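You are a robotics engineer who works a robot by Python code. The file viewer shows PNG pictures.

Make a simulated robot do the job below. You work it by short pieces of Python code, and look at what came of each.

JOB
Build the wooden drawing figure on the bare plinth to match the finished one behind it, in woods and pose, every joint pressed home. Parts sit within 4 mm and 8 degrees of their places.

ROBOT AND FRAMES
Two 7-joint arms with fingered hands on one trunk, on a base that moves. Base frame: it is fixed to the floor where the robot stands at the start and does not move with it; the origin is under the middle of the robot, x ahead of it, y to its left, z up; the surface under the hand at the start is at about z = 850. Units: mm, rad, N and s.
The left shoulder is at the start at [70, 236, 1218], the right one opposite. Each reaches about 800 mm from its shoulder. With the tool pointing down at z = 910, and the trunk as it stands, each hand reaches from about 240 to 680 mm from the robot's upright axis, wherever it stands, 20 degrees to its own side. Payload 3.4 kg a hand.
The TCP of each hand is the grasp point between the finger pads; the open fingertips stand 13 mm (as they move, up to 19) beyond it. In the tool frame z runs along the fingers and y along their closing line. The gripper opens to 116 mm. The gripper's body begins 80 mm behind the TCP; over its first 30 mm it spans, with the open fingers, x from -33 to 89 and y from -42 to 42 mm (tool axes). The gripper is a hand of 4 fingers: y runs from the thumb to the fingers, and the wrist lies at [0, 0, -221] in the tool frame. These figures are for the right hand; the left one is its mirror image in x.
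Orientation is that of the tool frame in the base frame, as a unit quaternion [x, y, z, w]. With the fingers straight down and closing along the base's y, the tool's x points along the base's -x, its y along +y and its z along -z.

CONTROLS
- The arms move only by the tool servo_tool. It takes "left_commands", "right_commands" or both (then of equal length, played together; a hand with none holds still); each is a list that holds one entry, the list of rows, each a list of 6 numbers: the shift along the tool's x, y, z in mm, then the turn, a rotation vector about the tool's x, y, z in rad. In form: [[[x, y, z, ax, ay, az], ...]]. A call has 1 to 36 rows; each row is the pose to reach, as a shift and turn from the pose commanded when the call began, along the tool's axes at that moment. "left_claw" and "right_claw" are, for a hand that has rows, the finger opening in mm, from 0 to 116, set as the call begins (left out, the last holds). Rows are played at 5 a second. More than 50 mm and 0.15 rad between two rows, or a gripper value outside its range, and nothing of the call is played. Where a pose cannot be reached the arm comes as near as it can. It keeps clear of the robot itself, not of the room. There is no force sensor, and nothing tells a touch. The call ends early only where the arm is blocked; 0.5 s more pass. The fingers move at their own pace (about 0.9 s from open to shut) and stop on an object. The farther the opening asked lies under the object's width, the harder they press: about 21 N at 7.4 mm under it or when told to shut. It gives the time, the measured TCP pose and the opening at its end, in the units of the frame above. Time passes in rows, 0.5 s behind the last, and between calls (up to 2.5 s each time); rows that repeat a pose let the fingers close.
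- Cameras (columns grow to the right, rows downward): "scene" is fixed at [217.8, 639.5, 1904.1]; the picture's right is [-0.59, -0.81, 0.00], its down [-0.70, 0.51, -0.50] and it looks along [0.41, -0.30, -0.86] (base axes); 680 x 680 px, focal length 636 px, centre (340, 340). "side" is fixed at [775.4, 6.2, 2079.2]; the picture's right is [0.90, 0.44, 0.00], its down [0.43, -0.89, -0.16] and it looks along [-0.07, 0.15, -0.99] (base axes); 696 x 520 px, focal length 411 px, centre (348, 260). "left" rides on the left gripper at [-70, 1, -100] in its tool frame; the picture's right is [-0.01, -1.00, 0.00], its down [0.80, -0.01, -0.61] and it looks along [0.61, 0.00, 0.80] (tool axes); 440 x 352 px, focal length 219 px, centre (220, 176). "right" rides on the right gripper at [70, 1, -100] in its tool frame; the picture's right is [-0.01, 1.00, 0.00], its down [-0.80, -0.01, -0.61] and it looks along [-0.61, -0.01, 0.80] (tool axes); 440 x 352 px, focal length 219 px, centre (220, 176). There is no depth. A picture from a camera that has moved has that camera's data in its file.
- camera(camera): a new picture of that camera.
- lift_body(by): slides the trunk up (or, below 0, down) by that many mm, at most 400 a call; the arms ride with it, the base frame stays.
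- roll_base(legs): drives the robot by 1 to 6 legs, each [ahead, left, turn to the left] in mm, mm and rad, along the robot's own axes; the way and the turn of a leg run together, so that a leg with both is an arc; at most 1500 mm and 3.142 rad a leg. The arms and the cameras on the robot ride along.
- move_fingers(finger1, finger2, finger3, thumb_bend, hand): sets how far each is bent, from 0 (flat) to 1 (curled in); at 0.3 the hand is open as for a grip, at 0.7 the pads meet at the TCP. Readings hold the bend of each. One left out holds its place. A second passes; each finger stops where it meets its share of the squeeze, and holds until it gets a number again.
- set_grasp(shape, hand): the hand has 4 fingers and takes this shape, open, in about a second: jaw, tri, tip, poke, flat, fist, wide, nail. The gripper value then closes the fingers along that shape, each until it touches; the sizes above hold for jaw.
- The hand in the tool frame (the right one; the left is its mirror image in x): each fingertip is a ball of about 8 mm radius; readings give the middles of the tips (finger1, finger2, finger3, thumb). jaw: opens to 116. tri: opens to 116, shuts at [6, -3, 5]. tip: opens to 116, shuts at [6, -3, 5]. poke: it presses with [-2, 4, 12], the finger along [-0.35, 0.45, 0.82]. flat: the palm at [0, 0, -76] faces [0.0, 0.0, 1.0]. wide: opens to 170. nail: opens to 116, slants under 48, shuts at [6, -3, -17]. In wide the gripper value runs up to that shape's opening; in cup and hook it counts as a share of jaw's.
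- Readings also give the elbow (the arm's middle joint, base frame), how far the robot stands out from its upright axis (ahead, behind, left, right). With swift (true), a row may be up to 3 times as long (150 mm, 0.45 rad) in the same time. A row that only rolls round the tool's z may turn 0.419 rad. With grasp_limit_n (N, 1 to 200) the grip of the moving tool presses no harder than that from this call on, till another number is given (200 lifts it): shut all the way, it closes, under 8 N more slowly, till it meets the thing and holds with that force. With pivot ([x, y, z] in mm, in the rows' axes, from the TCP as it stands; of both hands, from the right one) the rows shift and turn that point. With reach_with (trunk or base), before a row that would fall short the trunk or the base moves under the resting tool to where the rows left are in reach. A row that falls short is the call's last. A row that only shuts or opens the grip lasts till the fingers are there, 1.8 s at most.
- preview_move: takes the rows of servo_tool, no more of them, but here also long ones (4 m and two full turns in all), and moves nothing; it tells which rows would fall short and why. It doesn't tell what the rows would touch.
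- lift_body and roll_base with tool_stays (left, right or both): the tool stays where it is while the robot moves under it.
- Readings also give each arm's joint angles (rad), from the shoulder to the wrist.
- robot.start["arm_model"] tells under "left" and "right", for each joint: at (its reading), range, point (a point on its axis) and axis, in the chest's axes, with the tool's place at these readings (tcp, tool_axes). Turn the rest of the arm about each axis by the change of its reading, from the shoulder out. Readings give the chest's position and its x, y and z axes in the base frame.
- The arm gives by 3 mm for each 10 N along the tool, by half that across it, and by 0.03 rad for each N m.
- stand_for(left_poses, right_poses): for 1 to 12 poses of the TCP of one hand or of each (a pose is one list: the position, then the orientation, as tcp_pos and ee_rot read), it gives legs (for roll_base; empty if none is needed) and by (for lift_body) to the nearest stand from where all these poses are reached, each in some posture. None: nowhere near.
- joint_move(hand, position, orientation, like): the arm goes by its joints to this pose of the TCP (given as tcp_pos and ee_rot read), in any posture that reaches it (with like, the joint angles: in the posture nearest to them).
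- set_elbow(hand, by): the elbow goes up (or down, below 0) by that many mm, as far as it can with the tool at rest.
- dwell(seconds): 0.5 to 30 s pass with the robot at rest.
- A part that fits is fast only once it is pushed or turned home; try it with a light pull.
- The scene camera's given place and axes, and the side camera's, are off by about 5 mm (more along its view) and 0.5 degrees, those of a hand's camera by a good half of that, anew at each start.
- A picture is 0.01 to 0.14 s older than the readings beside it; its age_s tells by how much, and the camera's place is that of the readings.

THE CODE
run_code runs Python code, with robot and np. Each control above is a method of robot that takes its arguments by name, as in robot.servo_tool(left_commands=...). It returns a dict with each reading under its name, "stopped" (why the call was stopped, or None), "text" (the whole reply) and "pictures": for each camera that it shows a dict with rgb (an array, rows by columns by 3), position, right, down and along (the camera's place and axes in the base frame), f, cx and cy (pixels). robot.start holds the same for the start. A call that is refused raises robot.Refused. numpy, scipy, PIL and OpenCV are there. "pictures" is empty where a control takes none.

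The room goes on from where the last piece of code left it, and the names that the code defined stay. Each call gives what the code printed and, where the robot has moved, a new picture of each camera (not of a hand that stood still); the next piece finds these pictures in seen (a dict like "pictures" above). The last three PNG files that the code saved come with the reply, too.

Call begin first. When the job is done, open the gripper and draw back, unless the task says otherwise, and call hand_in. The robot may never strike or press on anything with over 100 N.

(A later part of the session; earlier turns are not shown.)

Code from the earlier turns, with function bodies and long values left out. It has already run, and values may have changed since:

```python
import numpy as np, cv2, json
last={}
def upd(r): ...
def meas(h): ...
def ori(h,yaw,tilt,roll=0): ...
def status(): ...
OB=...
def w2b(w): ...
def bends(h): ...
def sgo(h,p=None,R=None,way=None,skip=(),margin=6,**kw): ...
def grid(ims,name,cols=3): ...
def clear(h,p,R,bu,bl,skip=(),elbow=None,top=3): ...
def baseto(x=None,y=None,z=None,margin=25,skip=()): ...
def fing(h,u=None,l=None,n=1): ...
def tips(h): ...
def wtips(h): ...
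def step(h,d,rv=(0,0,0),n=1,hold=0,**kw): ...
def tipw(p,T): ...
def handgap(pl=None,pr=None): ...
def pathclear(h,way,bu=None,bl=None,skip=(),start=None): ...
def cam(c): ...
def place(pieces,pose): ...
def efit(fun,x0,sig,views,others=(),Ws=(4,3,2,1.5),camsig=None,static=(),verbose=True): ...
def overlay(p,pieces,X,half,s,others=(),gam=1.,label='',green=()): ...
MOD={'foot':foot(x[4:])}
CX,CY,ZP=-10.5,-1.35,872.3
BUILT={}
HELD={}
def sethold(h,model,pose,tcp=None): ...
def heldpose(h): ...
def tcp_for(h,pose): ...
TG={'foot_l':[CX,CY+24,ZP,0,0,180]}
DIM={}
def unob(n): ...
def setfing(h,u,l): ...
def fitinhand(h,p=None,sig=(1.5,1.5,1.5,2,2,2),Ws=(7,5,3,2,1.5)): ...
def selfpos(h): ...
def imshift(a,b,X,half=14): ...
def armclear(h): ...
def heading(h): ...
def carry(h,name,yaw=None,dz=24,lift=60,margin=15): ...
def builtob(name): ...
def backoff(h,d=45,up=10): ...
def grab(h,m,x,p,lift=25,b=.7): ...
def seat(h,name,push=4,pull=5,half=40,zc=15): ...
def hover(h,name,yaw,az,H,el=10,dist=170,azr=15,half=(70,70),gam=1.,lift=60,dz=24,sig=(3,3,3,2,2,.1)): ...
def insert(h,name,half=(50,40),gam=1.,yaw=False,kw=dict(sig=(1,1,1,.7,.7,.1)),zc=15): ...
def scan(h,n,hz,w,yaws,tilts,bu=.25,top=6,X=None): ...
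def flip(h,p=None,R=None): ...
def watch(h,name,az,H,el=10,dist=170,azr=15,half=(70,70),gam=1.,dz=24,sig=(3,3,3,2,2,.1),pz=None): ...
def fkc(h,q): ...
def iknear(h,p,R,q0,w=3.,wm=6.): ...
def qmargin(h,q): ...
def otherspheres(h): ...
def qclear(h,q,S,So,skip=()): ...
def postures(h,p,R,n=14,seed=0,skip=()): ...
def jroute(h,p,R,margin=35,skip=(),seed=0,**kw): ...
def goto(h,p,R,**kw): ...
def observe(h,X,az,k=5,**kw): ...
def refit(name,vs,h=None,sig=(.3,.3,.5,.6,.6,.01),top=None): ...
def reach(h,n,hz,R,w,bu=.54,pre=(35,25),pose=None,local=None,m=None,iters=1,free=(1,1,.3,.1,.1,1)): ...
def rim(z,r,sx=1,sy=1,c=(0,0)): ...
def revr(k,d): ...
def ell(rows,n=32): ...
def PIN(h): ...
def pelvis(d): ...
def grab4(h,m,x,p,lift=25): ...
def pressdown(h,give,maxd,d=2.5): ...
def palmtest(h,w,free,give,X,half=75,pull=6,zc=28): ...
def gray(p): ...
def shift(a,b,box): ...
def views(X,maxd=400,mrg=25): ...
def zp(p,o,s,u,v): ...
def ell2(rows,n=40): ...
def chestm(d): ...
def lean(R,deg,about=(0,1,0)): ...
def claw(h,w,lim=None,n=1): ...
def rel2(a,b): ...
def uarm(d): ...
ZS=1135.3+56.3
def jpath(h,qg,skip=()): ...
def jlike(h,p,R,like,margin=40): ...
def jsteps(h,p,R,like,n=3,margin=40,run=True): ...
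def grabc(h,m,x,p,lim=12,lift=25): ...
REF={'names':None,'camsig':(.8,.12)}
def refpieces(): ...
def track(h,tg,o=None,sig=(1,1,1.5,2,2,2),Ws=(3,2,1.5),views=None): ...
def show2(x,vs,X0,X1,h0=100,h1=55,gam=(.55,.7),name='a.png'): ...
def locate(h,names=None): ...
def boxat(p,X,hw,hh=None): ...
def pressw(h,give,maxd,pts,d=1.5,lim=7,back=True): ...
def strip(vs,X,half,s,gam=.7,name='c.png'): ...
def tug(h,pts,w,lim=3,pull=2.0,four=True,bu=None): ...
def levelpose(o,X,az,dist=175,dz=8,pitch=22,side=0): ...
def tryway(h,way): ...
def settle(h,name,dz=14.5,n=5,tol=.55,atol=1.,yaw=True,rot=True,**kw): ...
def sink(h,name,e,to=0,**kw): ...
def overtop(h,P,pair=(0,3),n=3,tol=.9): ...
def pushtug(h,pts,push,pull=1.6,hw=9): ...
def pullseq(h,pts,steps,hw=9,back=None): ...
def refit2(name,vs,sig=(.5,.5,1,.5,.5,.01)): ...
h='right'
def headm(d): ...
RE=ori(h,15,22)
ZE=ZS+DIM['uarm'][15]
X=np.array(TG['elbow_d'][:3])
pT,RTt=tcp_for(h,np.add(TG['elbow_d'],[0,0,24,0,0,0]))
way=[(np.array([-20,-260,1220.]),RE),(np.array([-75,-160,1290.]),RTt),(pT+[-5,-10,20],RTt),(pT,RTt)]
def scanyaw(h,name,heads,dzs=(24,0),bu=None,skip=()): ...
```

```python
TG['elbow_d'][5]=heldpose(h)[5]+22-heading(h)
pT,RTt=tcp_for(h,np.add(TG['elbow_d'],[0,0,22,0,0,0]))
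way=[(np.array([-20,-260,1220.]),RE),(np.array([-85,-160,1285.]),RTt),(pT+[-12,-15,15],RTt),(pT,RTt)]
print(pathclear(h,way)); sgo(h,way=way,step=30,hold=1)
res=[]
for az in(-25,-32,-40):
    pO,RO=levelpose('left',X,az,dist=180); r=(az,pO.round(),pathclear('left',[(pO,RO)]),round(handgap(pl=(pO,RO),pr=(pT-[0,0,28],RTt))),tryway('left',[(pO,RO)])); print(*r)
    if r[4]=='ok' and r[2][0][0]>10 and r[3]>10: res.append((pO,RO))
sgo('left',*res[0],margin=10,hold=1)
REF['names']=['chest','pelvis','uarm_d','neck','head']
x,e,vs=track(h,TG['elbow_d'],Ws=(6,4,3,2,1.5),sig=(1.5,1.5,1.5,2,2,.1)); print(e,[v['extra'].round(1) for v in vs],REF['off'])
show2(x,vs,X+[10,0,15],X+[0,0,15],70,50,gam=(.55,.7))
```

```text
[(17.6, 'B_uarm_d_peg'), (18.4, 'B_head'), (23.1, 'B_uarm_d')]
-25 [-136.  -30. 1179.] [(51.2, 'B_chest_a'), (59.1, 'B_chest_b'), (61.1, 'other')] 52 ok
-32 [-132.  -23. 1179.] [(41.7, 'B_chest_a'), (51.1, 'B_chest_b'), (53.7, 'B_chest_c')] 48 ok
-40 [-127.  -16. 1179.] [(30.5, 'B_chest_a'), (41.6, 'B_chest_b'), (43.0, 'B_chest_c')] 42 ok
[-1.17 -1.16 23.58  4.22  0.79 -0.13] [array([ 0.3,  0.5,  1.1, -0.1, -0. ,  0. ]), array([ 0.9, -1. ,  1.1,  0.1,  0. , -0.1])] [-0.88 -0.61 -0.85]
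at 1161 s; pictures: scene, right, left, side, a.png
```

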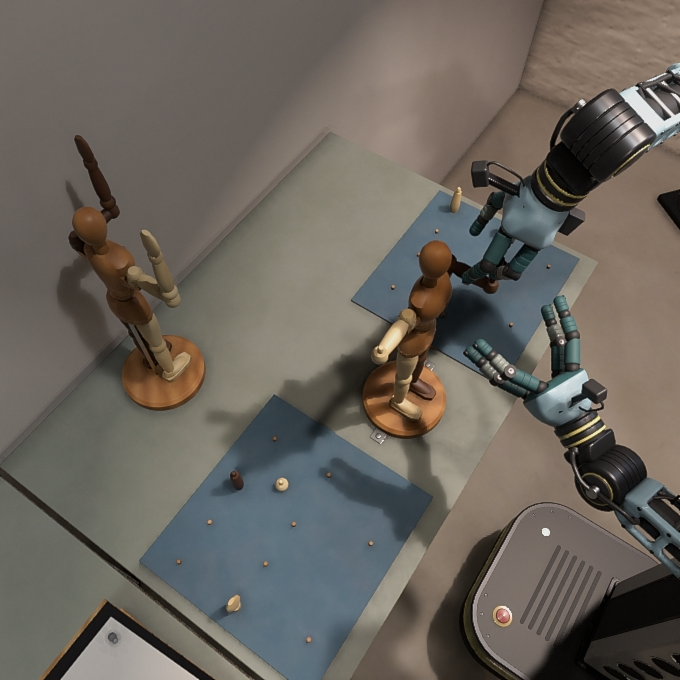

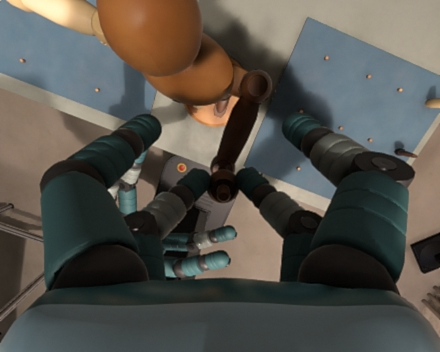

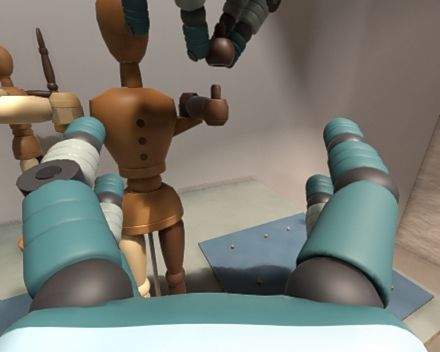

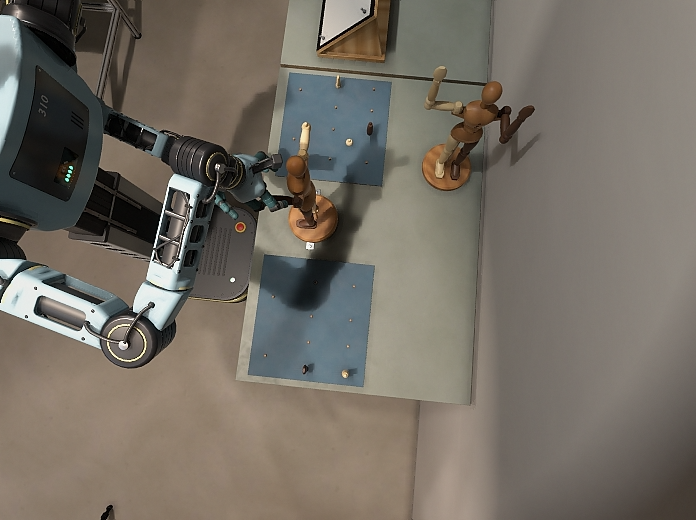

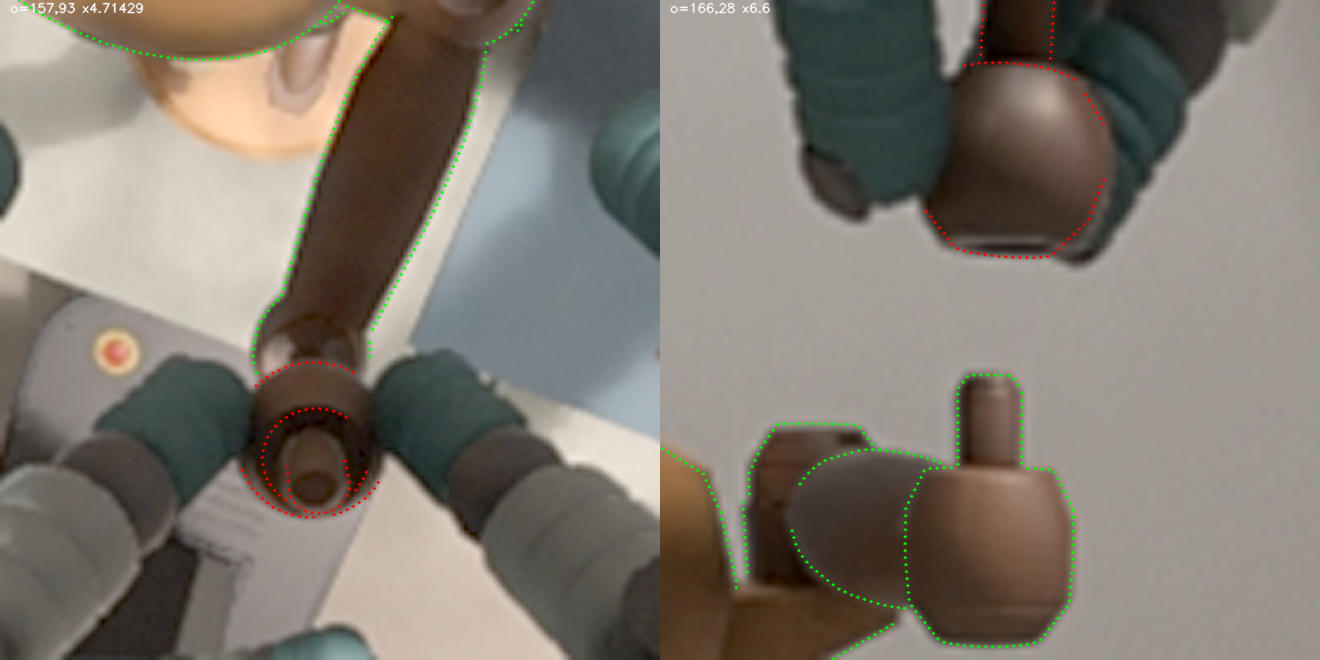

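```python
st,rest=refpieces(); d0=np.array([7.2,9.8,10.8,10.0,7.2,16.6,3.8,10.3])
xx=efit(lambda x:place(revr('elbow',x[6:]),x[:6]),np.r_[x,d0],np.r_[1.5,1.5,1.5,3,3,.1,.5,.4,.2,.4,.5,.3,.15,.5],vs,others=st+rest,Ws=(3,2,1.5))
DIM['elbow']=xx[6:].copy(); MOD['elbow']=revr('elbow',DIM['elbow']); sethold(h,'elbow',xx[:6]-np.r_[REF['off'],0,0,0])
KW=dict(sig=(1,1,1,1,1,.1))
x,e,vs,ok=settle(h,'elbow_d',dz=14,yaw=False,atol=1.6,**KW); print(ok,handgap(),armclear(h))
show2(x,vs,X+[10,0,15],X+[0,0,15],60,42,gam=(.55,.7))
```

```text
fit [ -78.04  -58.65 1235.27    1.88   -0.53    6.69    7.54   10.44   11.04   10.04    7.96   16.45    4.03   10.08] sd [0.24 0.17 0.13 0.55 0.75 0.1  0.32 0.15 0.18 0.18 0.1  0.18 0.09 0.27] n/med [(79, 0.32), (73, 0.23)]
align [-1.46 -1.96 23.58  1.69 -0.41 -0.13] [-0.88 -0.59 -0.9 ]
align [ 0.24  0.47 14.04 -0.01 -0.66 -0.05] [ 0.49 -0.96 -0.74]
True 65.613974303615 [(11.7, 'B_uarm_d_peg'), (15.4, 'B_uarm_d'), (16.2, 'B_head')]
at 1162 s; pictures: scene, right, side, a.png
```

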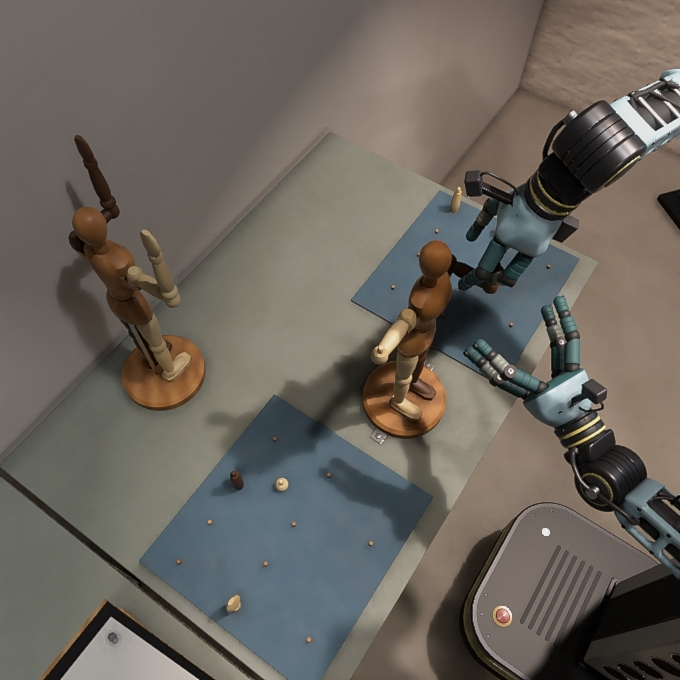

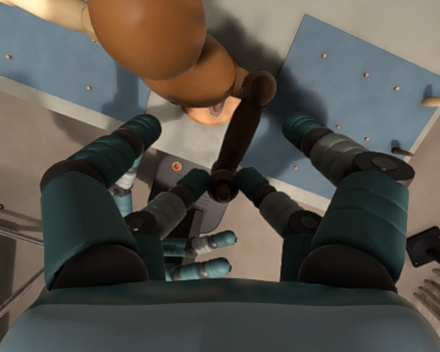

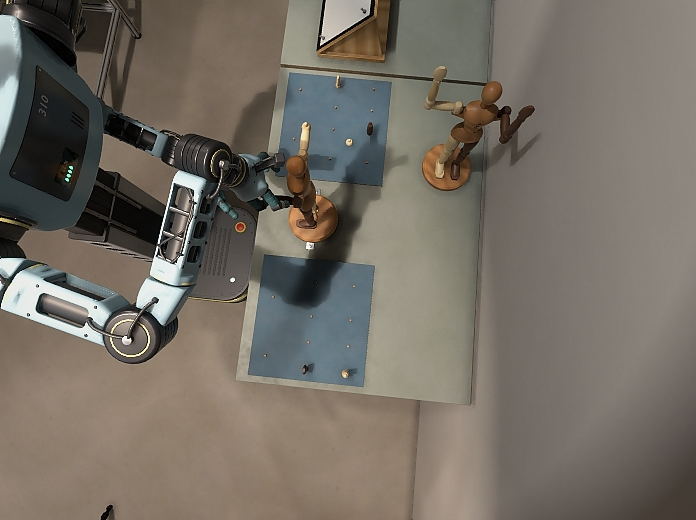

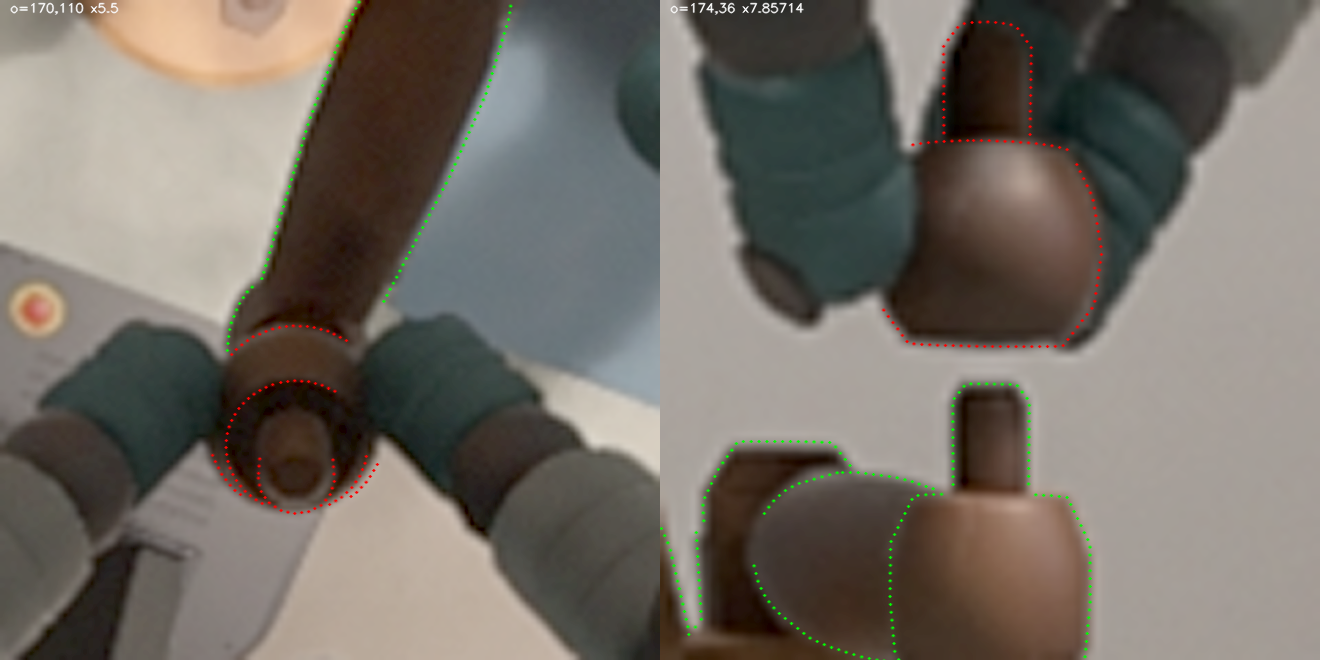

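```python
x,e,vs=sink(h,'elbow_d',e,to=-1,**KW)
show2(x,vs,X+[10,0,15],X+[0,0,8],60,42,gam=(.55,.7))
```

```text
cmd 12.0 [ 0.26  0.28 12.18  0.29 -1.   -0.07]
cmd 10.0 [-0.15  0.3  10.53  0.5  -0.8  -0.07]
cmd 8.0 [-0.21  0.28  8.66  0.59 -0.98 -0.07]
cmd 6.0 [ 0.11  0.3   6.5   1.03 -2.19 -0.07]
cmd 4.0 [ 0.27  0.27  3.91  1.79 -2.79 -0.07]
cmd 2.0 [ 0.17 -0.05  2.24  1.24 -2.89 -0.07]
cmd 0.0 [ 0.41  0.48  0.51  0.09 -2.84 -0.07]
cmd -1.0 [ 0.34  0.12  0.41 -2.15 -2.42 -0.07]
at 1167 s; pictures: scene, right, side, a.png
```

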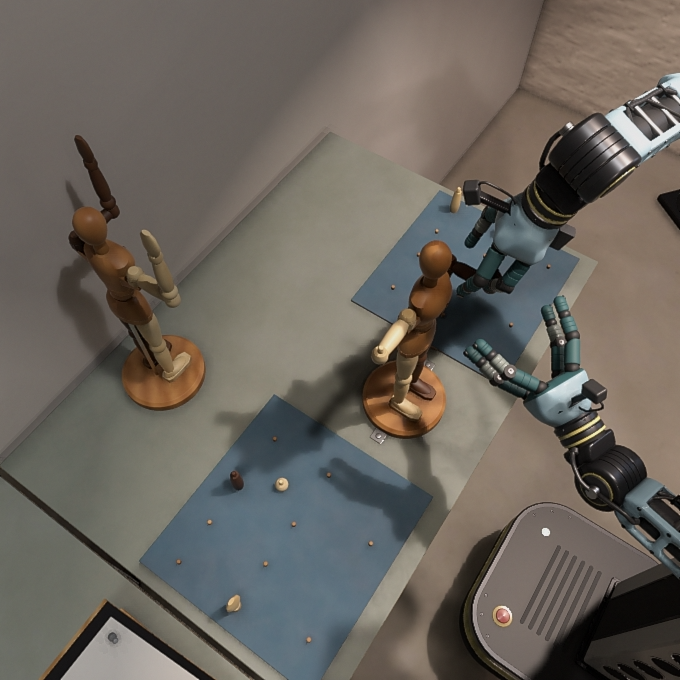

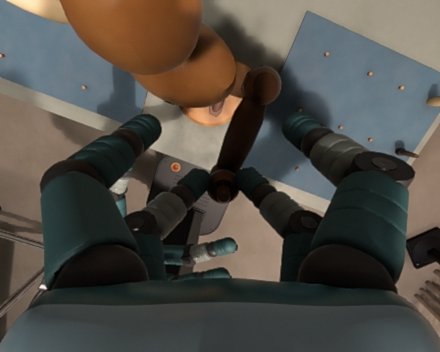

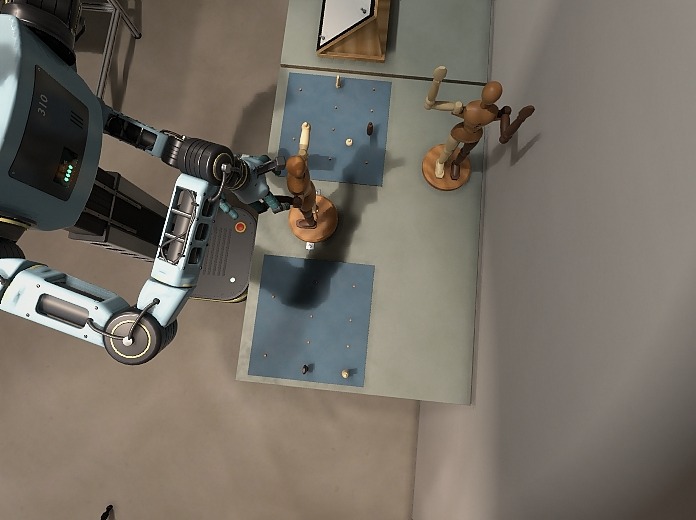

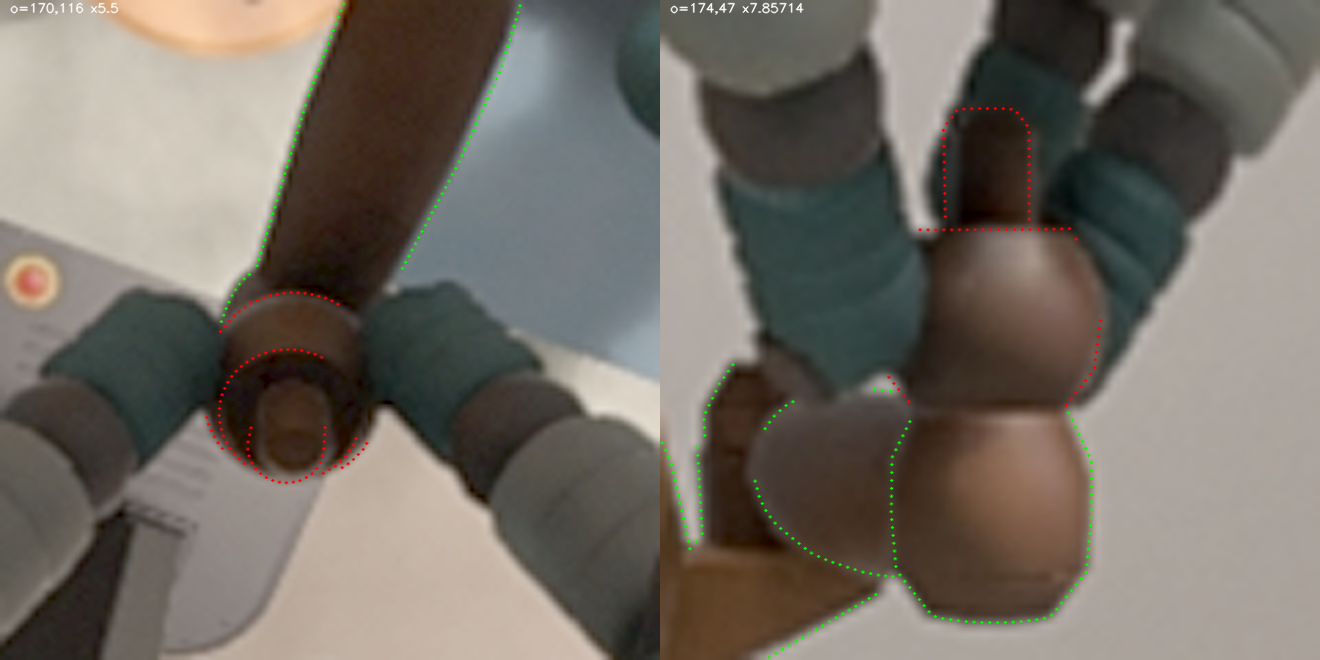

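```python
def seq(h,pts,steps,hw=8,labels='',lim=8):
    "relative z steps in the grip; prints pixel shifts of patches seen by the other hand"
    o='left' if h=='right' else 'right'; a=cam(o); bx=[boxat(a,P,hw) for P in pts]; c=0; out=[a]; print(labels); z0=meas(h)[0][2]
    for s in steps:
        step(h,(0,0,s),hold=1); c+=s; d=cam(o); S=[shift(a,d,B_) for B_ in bx]; print('%5.1f tcp %5.1f'%(c,meas(h)[0][2]-z0),*['(%5.2f %5.2f %.2f)'%q for q in S])
        d.update({k:a[k] for k in('position','right','down','along')}); out.append(d)
        if abs(S[1][1])>lim: print('STOP'); break
    return out,c
T=wtips(h); near=T[2] if np.linalg.norm(T[2]-meas('left')[0])<np.linalg.norm(T[1]-meas('left')[0]) else T[1]
pts=[X+[0,-3,17],X+[0,0,-17],[CX,CY-55,ZS-3],near+[0,0,10]]
vs,c=seq(h,pts,[-1.5,-1.5,-1.5,2.5,2,1.3,1.2,1],labels='ball, barrel, bracket, finger')
strip([vs[0],vs[3],vs[-1]],X+[0,0,0],50,5)
```

```text
ball, barrel, bracket, finger
 -1.5 tcp  -2.2 (-0.58 -0.03 0.99) (-0.40  0.11 1.00) (-0.24 -0.07 0.99) (-0.35  1.28 0.98)
 -3.0 tcp  -3.5 ( 0.55  0.81 0.97) (-0.02  0.06 1.00) ( 0.26  0.02 0.99) ( 0.19  3.93 0.99)
 -4.5 tcp  -4.8 ( 0.61  1.44 0.91) ( 0.11  0.05 1.00) ( 0.37  0.05 0.99) ( 0.37  7.22 0.98)
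 -2.0 tcp  -4.4 ( 0.68  0.99 0.94) ( 0.31 -0.11 0.99) ( 0.34 -0.00 0.99) ( 0.56  7.33 0.97)
  0.0 tcp  -4.1 ( 0.82  0.53 0.95) ( 0.26 -0.44 0.98) ( 0.20 -0.16 0.99) ( 0.14  5.15 0.99)
  1.3 tcp  -1.9 (-0.07 -0.40 0.97) (-0.14 -0.60 0.99) (-0.15 -0.38 0.98) (-0.45  4.45 0.98)
  2.5 tcp  -0.4 (-0.17 -0.89 0.99) (-0.06 -0.54 0.98) (-0.06 -0.34 0.98) (-0.55 -0.05 0.98)
  3.5 tcp   1.1 (-0.33 -0.97 0.99) (-0.11 -0.55 0.98) (-0.08 -0.32 0.98) (-0.32 -0.96 0.98)
at 1171 s; pictures: scene, side, c.png
```

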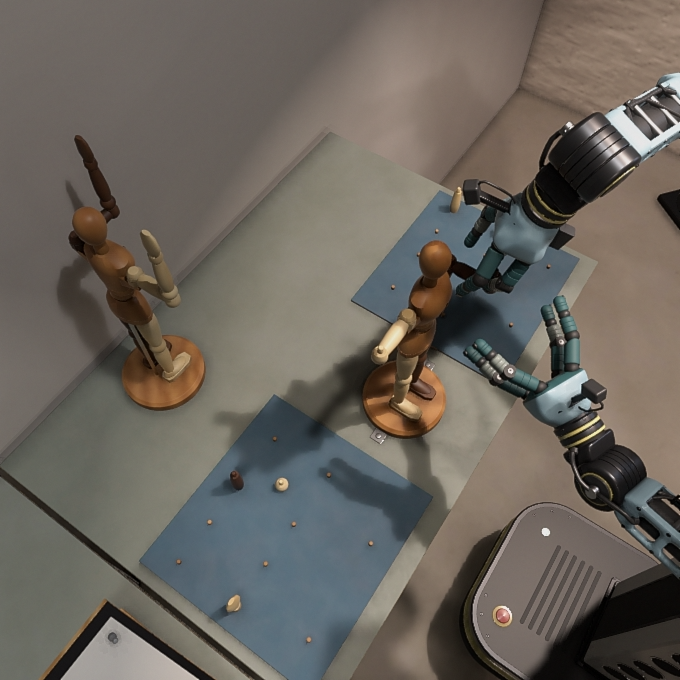

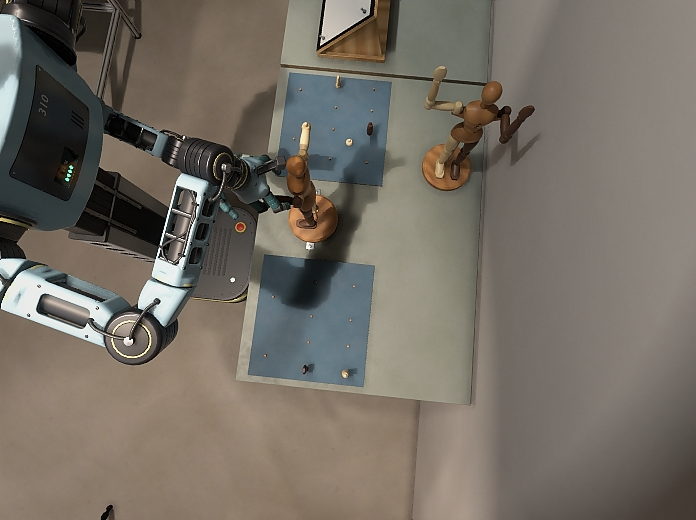

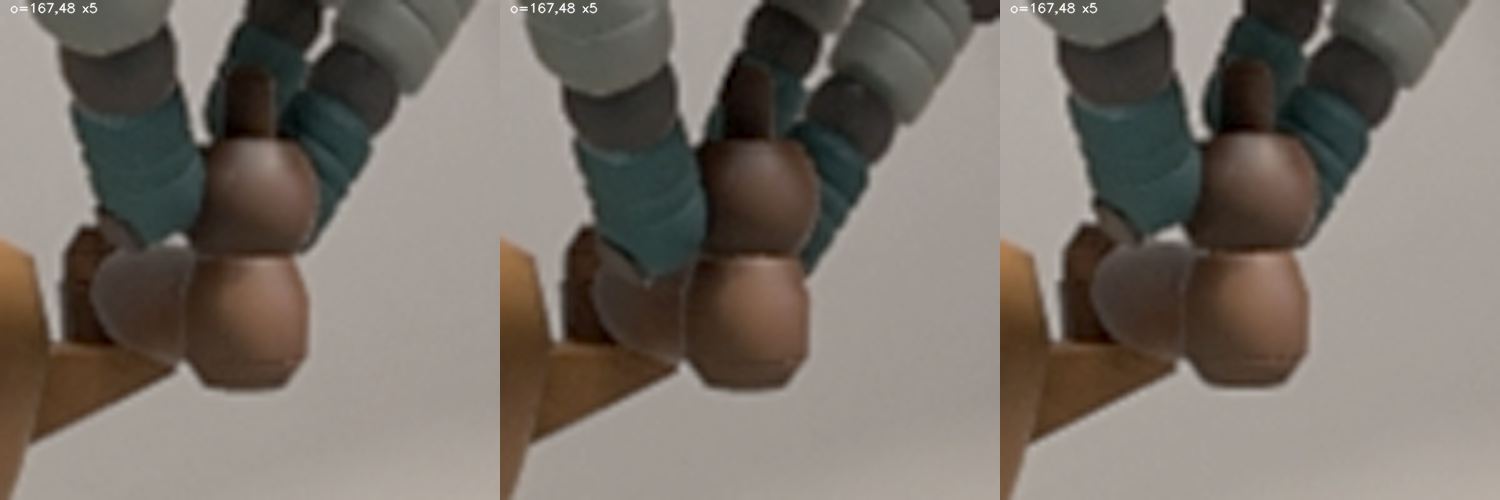

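```python
step(h,(0,0,-2),hold=1); fing(h,l=w2b(36)); HELD.pop(h); BUILT['elbow_d']=('elbow',np.r_[X,0,0,0])
step(h,(-8,-8,38),n=3,hold=1)
vs=[cam('right'),cam('left')]; x=refit2('elbow_d',vs)
grid([overlay(p,place(MOD['elbow'],x),X+[0,0,8],50,6,green=refpieces()[0],gam=.65) for p in vs],'a.png')
OB.pop('B_uarm_d_peg'); OB['B_elbow_d']=((X[0],X[1],ZE+6),(X[0],X[1],ZE+10),11); OB['B_elbow_d_peg']=((X[0],X[1],ZE+16),(X[0],X[1],ZE+23),4)
sgo(h,np.array([-90,-220,1290.]),ori(h,40,40),margin=12)
```

```text
refit elbow_d [ -76.84  -56.52 1211.75    0.33    0.05   -0.  ]
at 1176 s; pictures: scene, right, side, a.png
```

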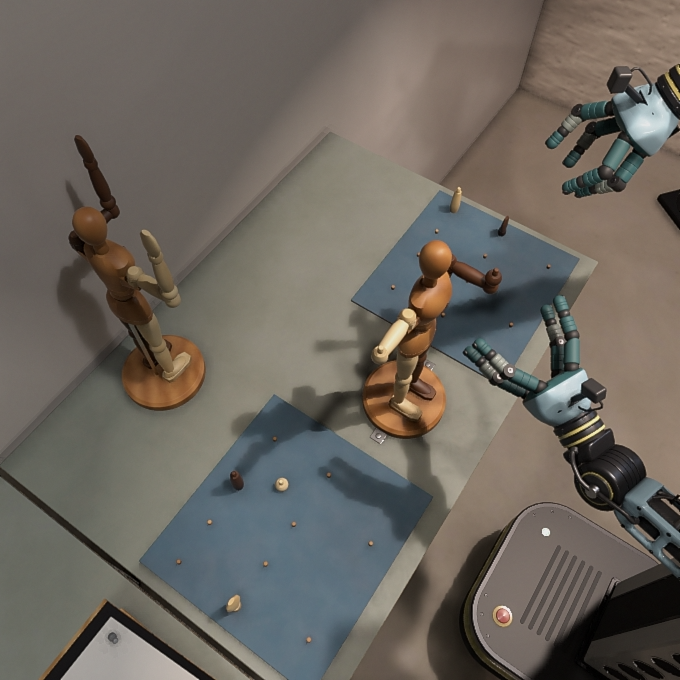

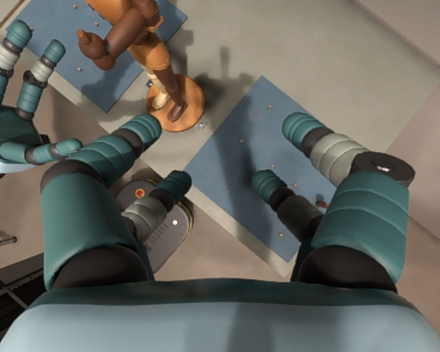

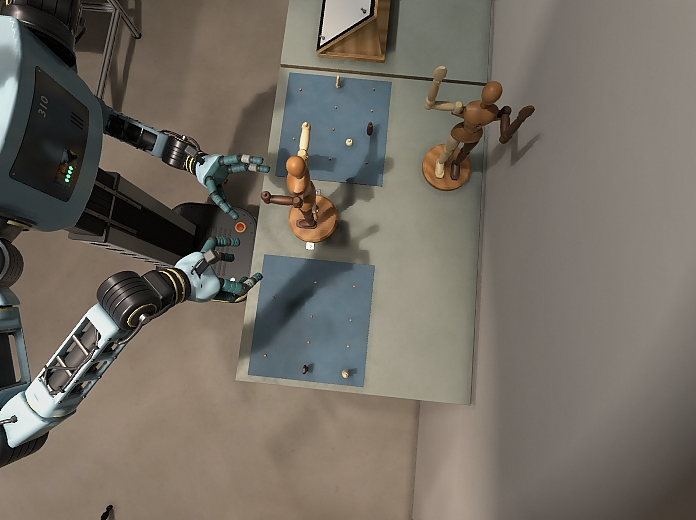

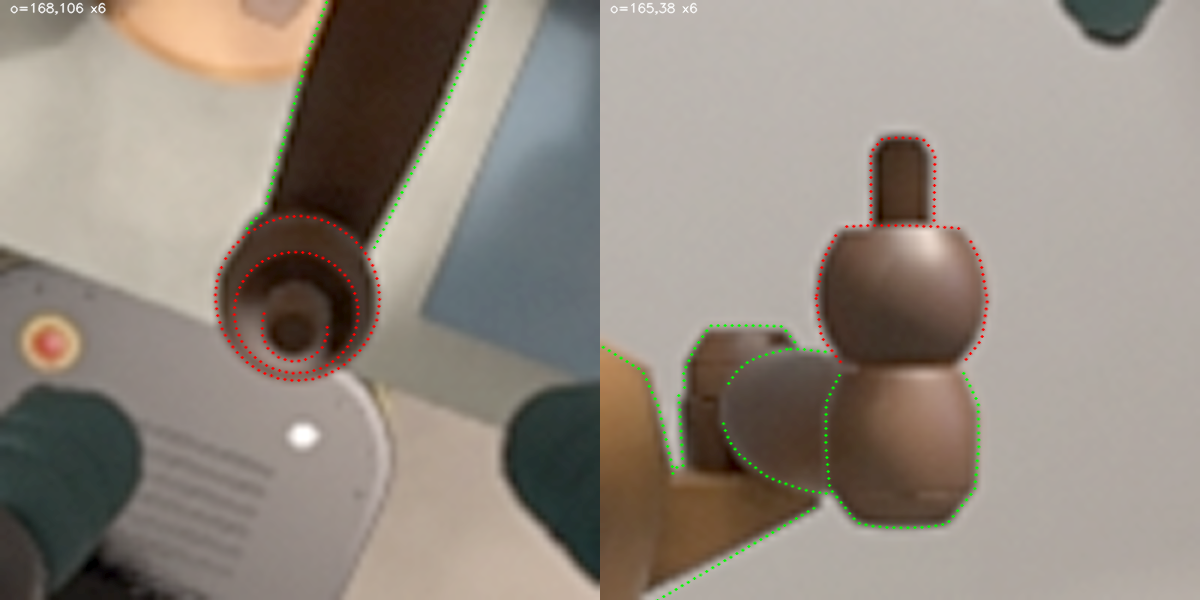

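```python
h='left'; print(meas(h)[0],last[h+'_joint angles'])
scan(h,'fore_d',36,36,(-30,-20,-10,0,10),(60,66,72),bu=.54)
RF=ori(h,-12,68)
sgo(h,way=[(np.array([-120,90,1140.]),ori(h,-35,95)),(np.array([-60,220,1080.]),ori(h,-25,80)),(np.array([20,300,1070.]),RF)],margin=20)
baseto(-545,-20,1345); status()
x,p=reach(h,'fore_d',36.,RF,36,bu=.54,pre=(35,25),iters=2)
T=tipw(p,tips(h)); print(T.round(1), T[1:3].mean(0)-x[:3])
```

```text
[-135.25  -28.35 1178.1 ] [-0.623, -0.096, -0.387, 2.012, -0.623, 0.408, 1.906]
(30.4, 10, 60, 'elbow_l_peg', 588) (25.6, 0, 60, 'elbow_l_peg', 591) (24.6, 10, 66, 'elbow_l_peg', 593) (21.9, -10, 60, 'elbow_l_peg', 599) (20.4, 0, 66, 'elbow_l_peg', 596) (19.9, -30, 60, 'elbow_l_peg', 631)
base [-545.95  -23.17] -0.2 chest z 1345.8
left [ 20.95 318.65 999.1 ] q [-0.066, 1.004, -0.387, 1.733, -0.058, -0.168, 2.583] elbow [-458.  438. 1189.] w 115.6
right [ -88.49 -200.42 1218.8 ] q [1.119, 1.349, -0.934, 2.339, 1.443, -1.105, 1.868] elbow [-393. -519. 1329.] w 65.2
fit [133.46 294.63 855.67   0.01  -0.04   0.17] sd [0.22 0.09 0.27 0.09 0.09 0.99] n/med [(108, 0.13)]
n 22 extra [ 0.1  0.3 -0.   0.   0.   0. ] part [133.25 295.23 856.41   0.07   0.05   0.05] to go [-0.02 -0.56 -0.98]
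n 21 extra [-0.5 -0.5  0.2  0.1 -0.1 -0. ] part [133.26 295.   856.33   0.08   0.03   0.08] to go [-3.12 -0.98  2.18]
n 24 extra [-1.  -0.   0.5  0.  -0.2  0. ] part [132.91 295.82 856.44   0.11   0.06   0.22] to go [ 0.87  0.65 -0.73]
[(8.3, 'fore_d'), (16.6, 'elbow_l_peg'), (21.1, 'fore_d_peg')]
[[153.2 321.9 927.9]
 [137.8 321.1 893.4]
 [125.9 267.9 893.4]
 [139.9 260.4 927.9]] [-1.03 -1.35 36.97]
at 1190 s; pictures: scene, right, left, side, a.png
```

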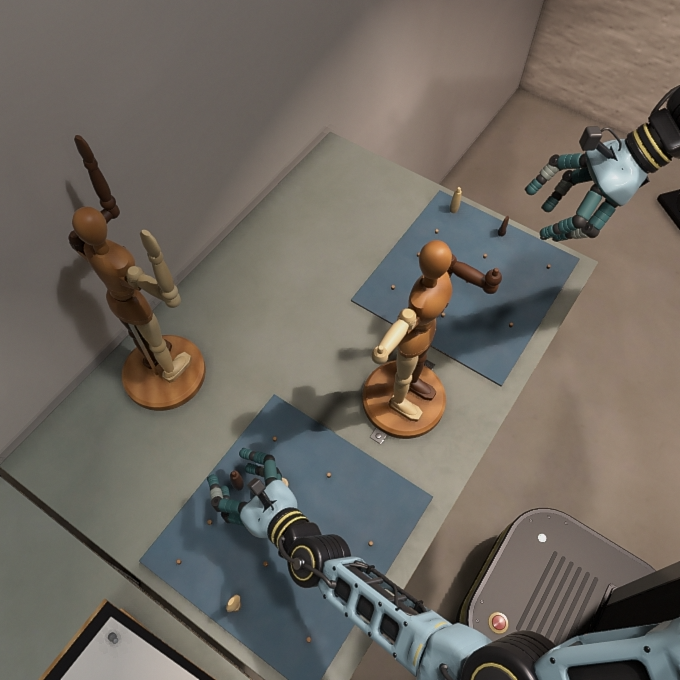

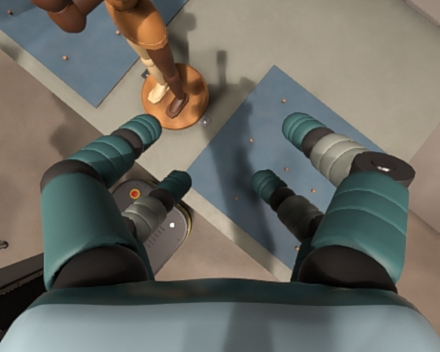

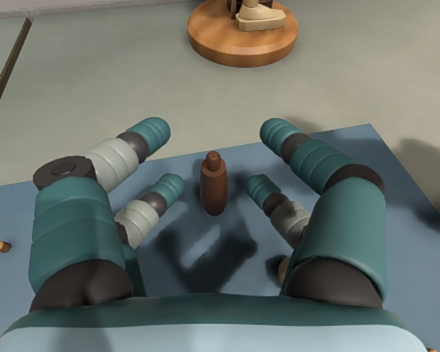

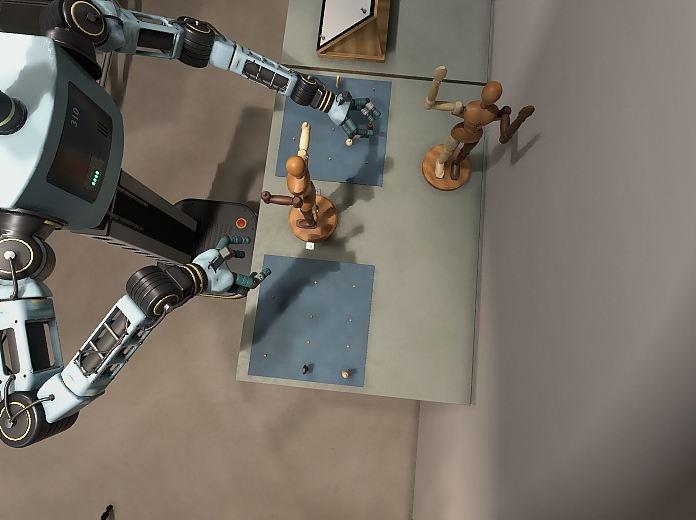

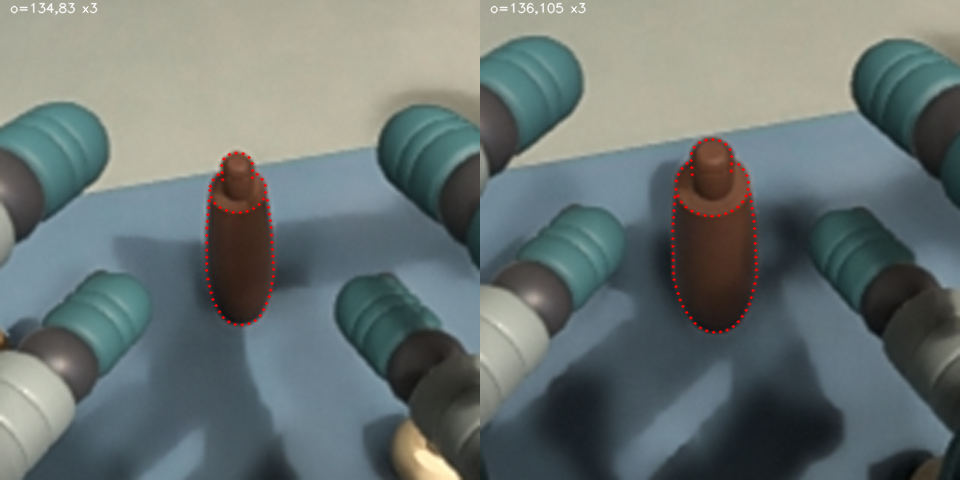

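```python
grab(h,'fore',x,p,lift=25)
p=fitinhand(h,sig=(1.5,1.5,1,2,2,.1)); print(heldpose(h))
grid([overlay(p,place(MOD['fore'],heldpose(h)),heldpose(h)[:3]+[0,0,35],55,7,gam=.7)],'a.png')
```

```text
closed [ 19.1  14.8   5.5  19.4 -14.9   7. ] [0.54, 0.65, 0.64, 0.54]
lifted [ 19.1  14.8   5.5  19.4 -14.9   7. ]
fit [132.48 293.64 882.18   2.24  -0.65   0.47] sd [0.24 0.17 0.53 0.19 0.23 0.1 ] n/med [(102, 0.16)]
in-hand change [-2.13  0.24  0.66  2.16 -0.71 -0.  ]
[132.48 293.64 882.18   2.24  -0.65   0.47]
at 1193 s; pictures: scene, left, side, a.png
```

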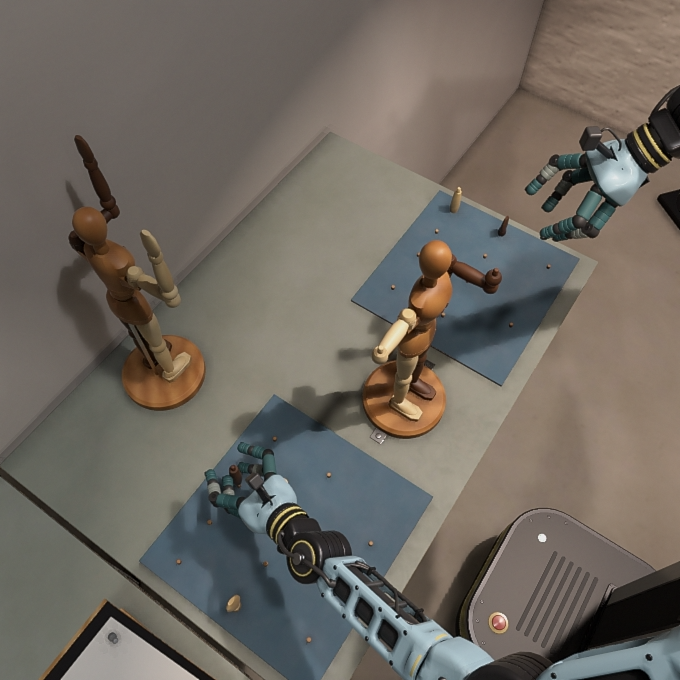

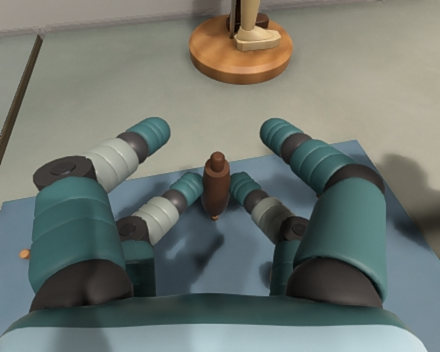

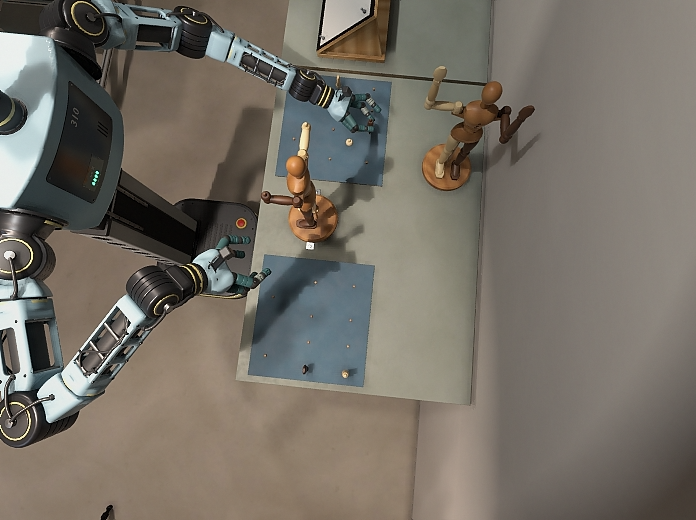

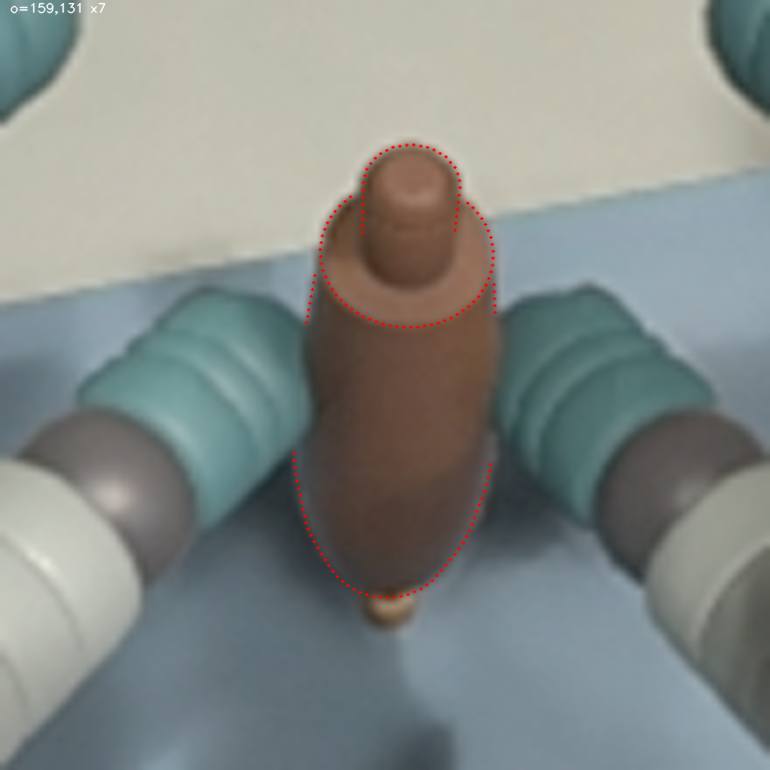

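```python
unob('fore_d'); ZF=1228.4; TG['fore_d']=[CX-.1-66,CY-55.4,ZF,0,0,0]; X=np.array(TG['fore_d'][:3])
step(h,(0,0,90),n=4)
sgo(h,way=[(np.array([40,300,1130.]),RF),(np.array([-40,270,1250.]),ori(h,-30,68))],margin=20)
baseto(-600,-70,1420); status()
scanyaw(h,'fore_d',(-15,-25,-35,-45),skip=('B_elbow_d_peg',))
```

```text
base [-599.72  -70.32] -0.1 chest z 1417.6
left [ -92.72  225.94 1322.9 ] q [0.346, 2.019, -0.588, 2.262, 0.661, 0.089, 2.656] elbow [-542.  421. 1522.] w 47.7
right [-139.62 -246.19 1294.  ] q [1.134, 1.349, -0.937, 2.335, 1.454, -1.112, 1.866] elbow [-447. -568. 1400.] w 65.2
-15 [[(40.5, 'B_head'), (49.4, 'B_elbow_d')], [(26.4, 'B_elbow_d'), (26.8, 'B_head')]] [(np.float64(0.48), [0.0, -1.4, 2.5]), (np.float64(0.42), [-0.2, -1.4, 2.0])]
-25 [[(39.7, 'B_head'), (49.4, 'B_elbow_d')], [(25.7, 'B_head'), (26.4, 'B_elbow_d')]] [(np.float64(0.48), [0.1, -1.3, 1.9]), (np.float64(0.48), [0.1, -1.3, 1.9])]
-35 [[(37.5, 'B_head'), (49.4, 'B_elbow_d')], [(24.6, 'B_head'), (26.4, 'B_elbow_d')]] [(np.float64(0.53), [0.5, -1.0, 2.3]), (np.float64(0.52), [0.5, -1.0, 2.3])]
-45 [[(30.4, 'B_head'), (49.4, 'B_elbow_d')], [(21.9, 'B_head'), (26.4, 'B_elbow_d')]] [(np.float64(0.6), [0.8, -0.7, 2.2]), (np.float64(0.59), [0.8, -0.8, 2.1])]
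at 1201 s; pictures: scene, right, left, side
```

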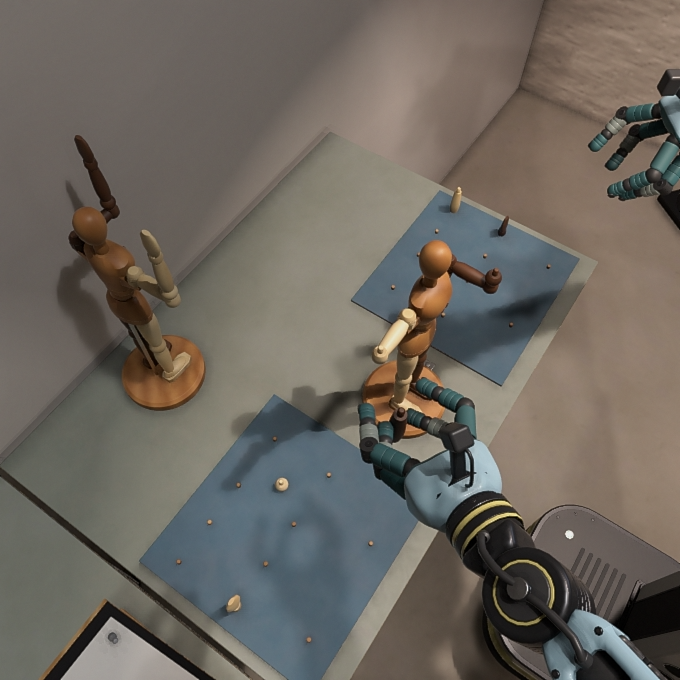

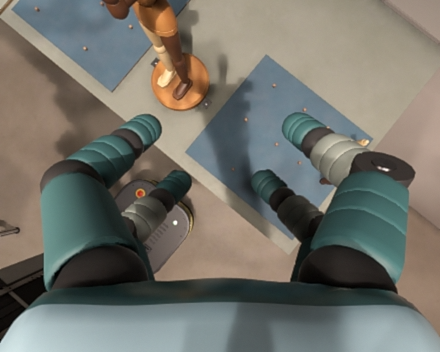

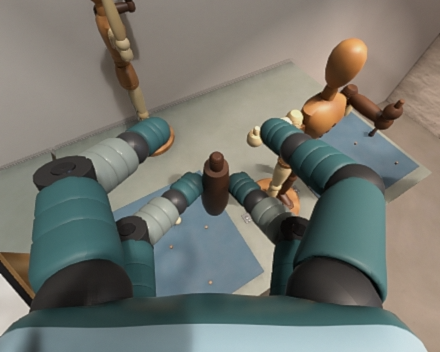

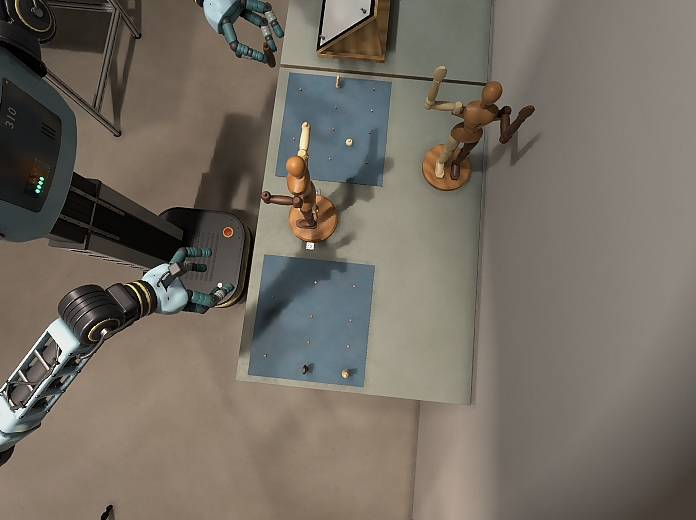

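```python
TG['fore_d'][5]=heldpose(h)[5]-25-heading(h)
pT,RTt=tcp_for(h,np.add(TG['fore_d'],[0,0,23,0,0,0]))
way=[(np.array([-125,60,1330.]),RTt),(pT+[-25,10,15],RTt),(pT,RTt)]
print(pathclear(h,way)); sgo(h,way=way,step=30,hold=1)
upd(robot.set_grasp(shape='jaw',hand='right'))
def tolevel(o,X,azs,via=None,held=None,dist=175,dz=12,pitch=20,side=0):
    res=[]
    for az in azs:
        pO,RO=levelpose(o,X,az,dist=dist,dz=dz,pitch=pitch,side=side); hd=RO[:,2]*[1,1,0]
        way=(via or [])+[(pO-hd*45,RO),(pO,RO)]
        g=round(handgap(**{'p'+o[0]:(pO,RO),'p'+('l' if o=='right' else 'r'):held})) if held is not None else 99
        r=(az,pO.round(),pathclear(o,way),g,tryway(o,way)); print(*r)
        if r[4]=='ok' and r[2][0][0]>10 and r[3]>10: res.append(way); break
    sgo(o,way=res[0],margin=10,hold=1)
tolevel('right',X,(72,80,62),held=(pT-[0,0,30],RTt)); status()
REF['names']=['chest','pelvis','uarm_d','elbow_d','neck','head']
x,e,vs=track(h,TG['fore_d'],Ws=(6,4,3,2,1.5),sig=(1.5,1.5,1.5,1.5,1.5,.1)); print(e,[v['extra'].round(1) for v in vs],REF['off'])
show2(x,vs,X+[0,0,35],X+[0,0,25],80,75,gam=(.65,.7))
```

```text
[(39.0, 'B_head'), (42.9, 'B_elbow_d_peg'), (48.4, 'B_elbow_d')]
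Traceback (most recent call last):
  File "code204", line 5, in <module>
    print(pathclear(h,way)); sgo(h,way=way,step=30,hold=1)
                             ~~~^^^^^^^^^^^^^^^^^^^^^^^^^^
  File "code22", line 57, in sgo
    return go(h,way=way,**kw)
  File "code15", line 9, in go
    if pre: chk({h+'_commands':[rel(p0,R0,mkrows(p0,R0,way,60,.2)[:36])]})
            ~~~^^^^^^^^^^^^^^^^^^^^^^^^^^^^^^^^^^^^^^^^^^^^^^^^^^^^^^^^^^^
  File "code15", line 5, in chk
    if 'short' in t: raise Short(t.split('fingertips')[0])
                     ^^^^^^^^^^^^^^^^^^^^^^^^^^^^^^^^^^^^^
Short: left hand would fall short: row 2, 3, 4 (row 2: joint 4 at its end (1 is at the shoulder); short by 6.0 mm and 0.0 rad; another posture of the arm reaches the last pose; with reach_with the robot looks for a place from which the rows are in reach)
left
at 1201 s; pictures: scene, side
```

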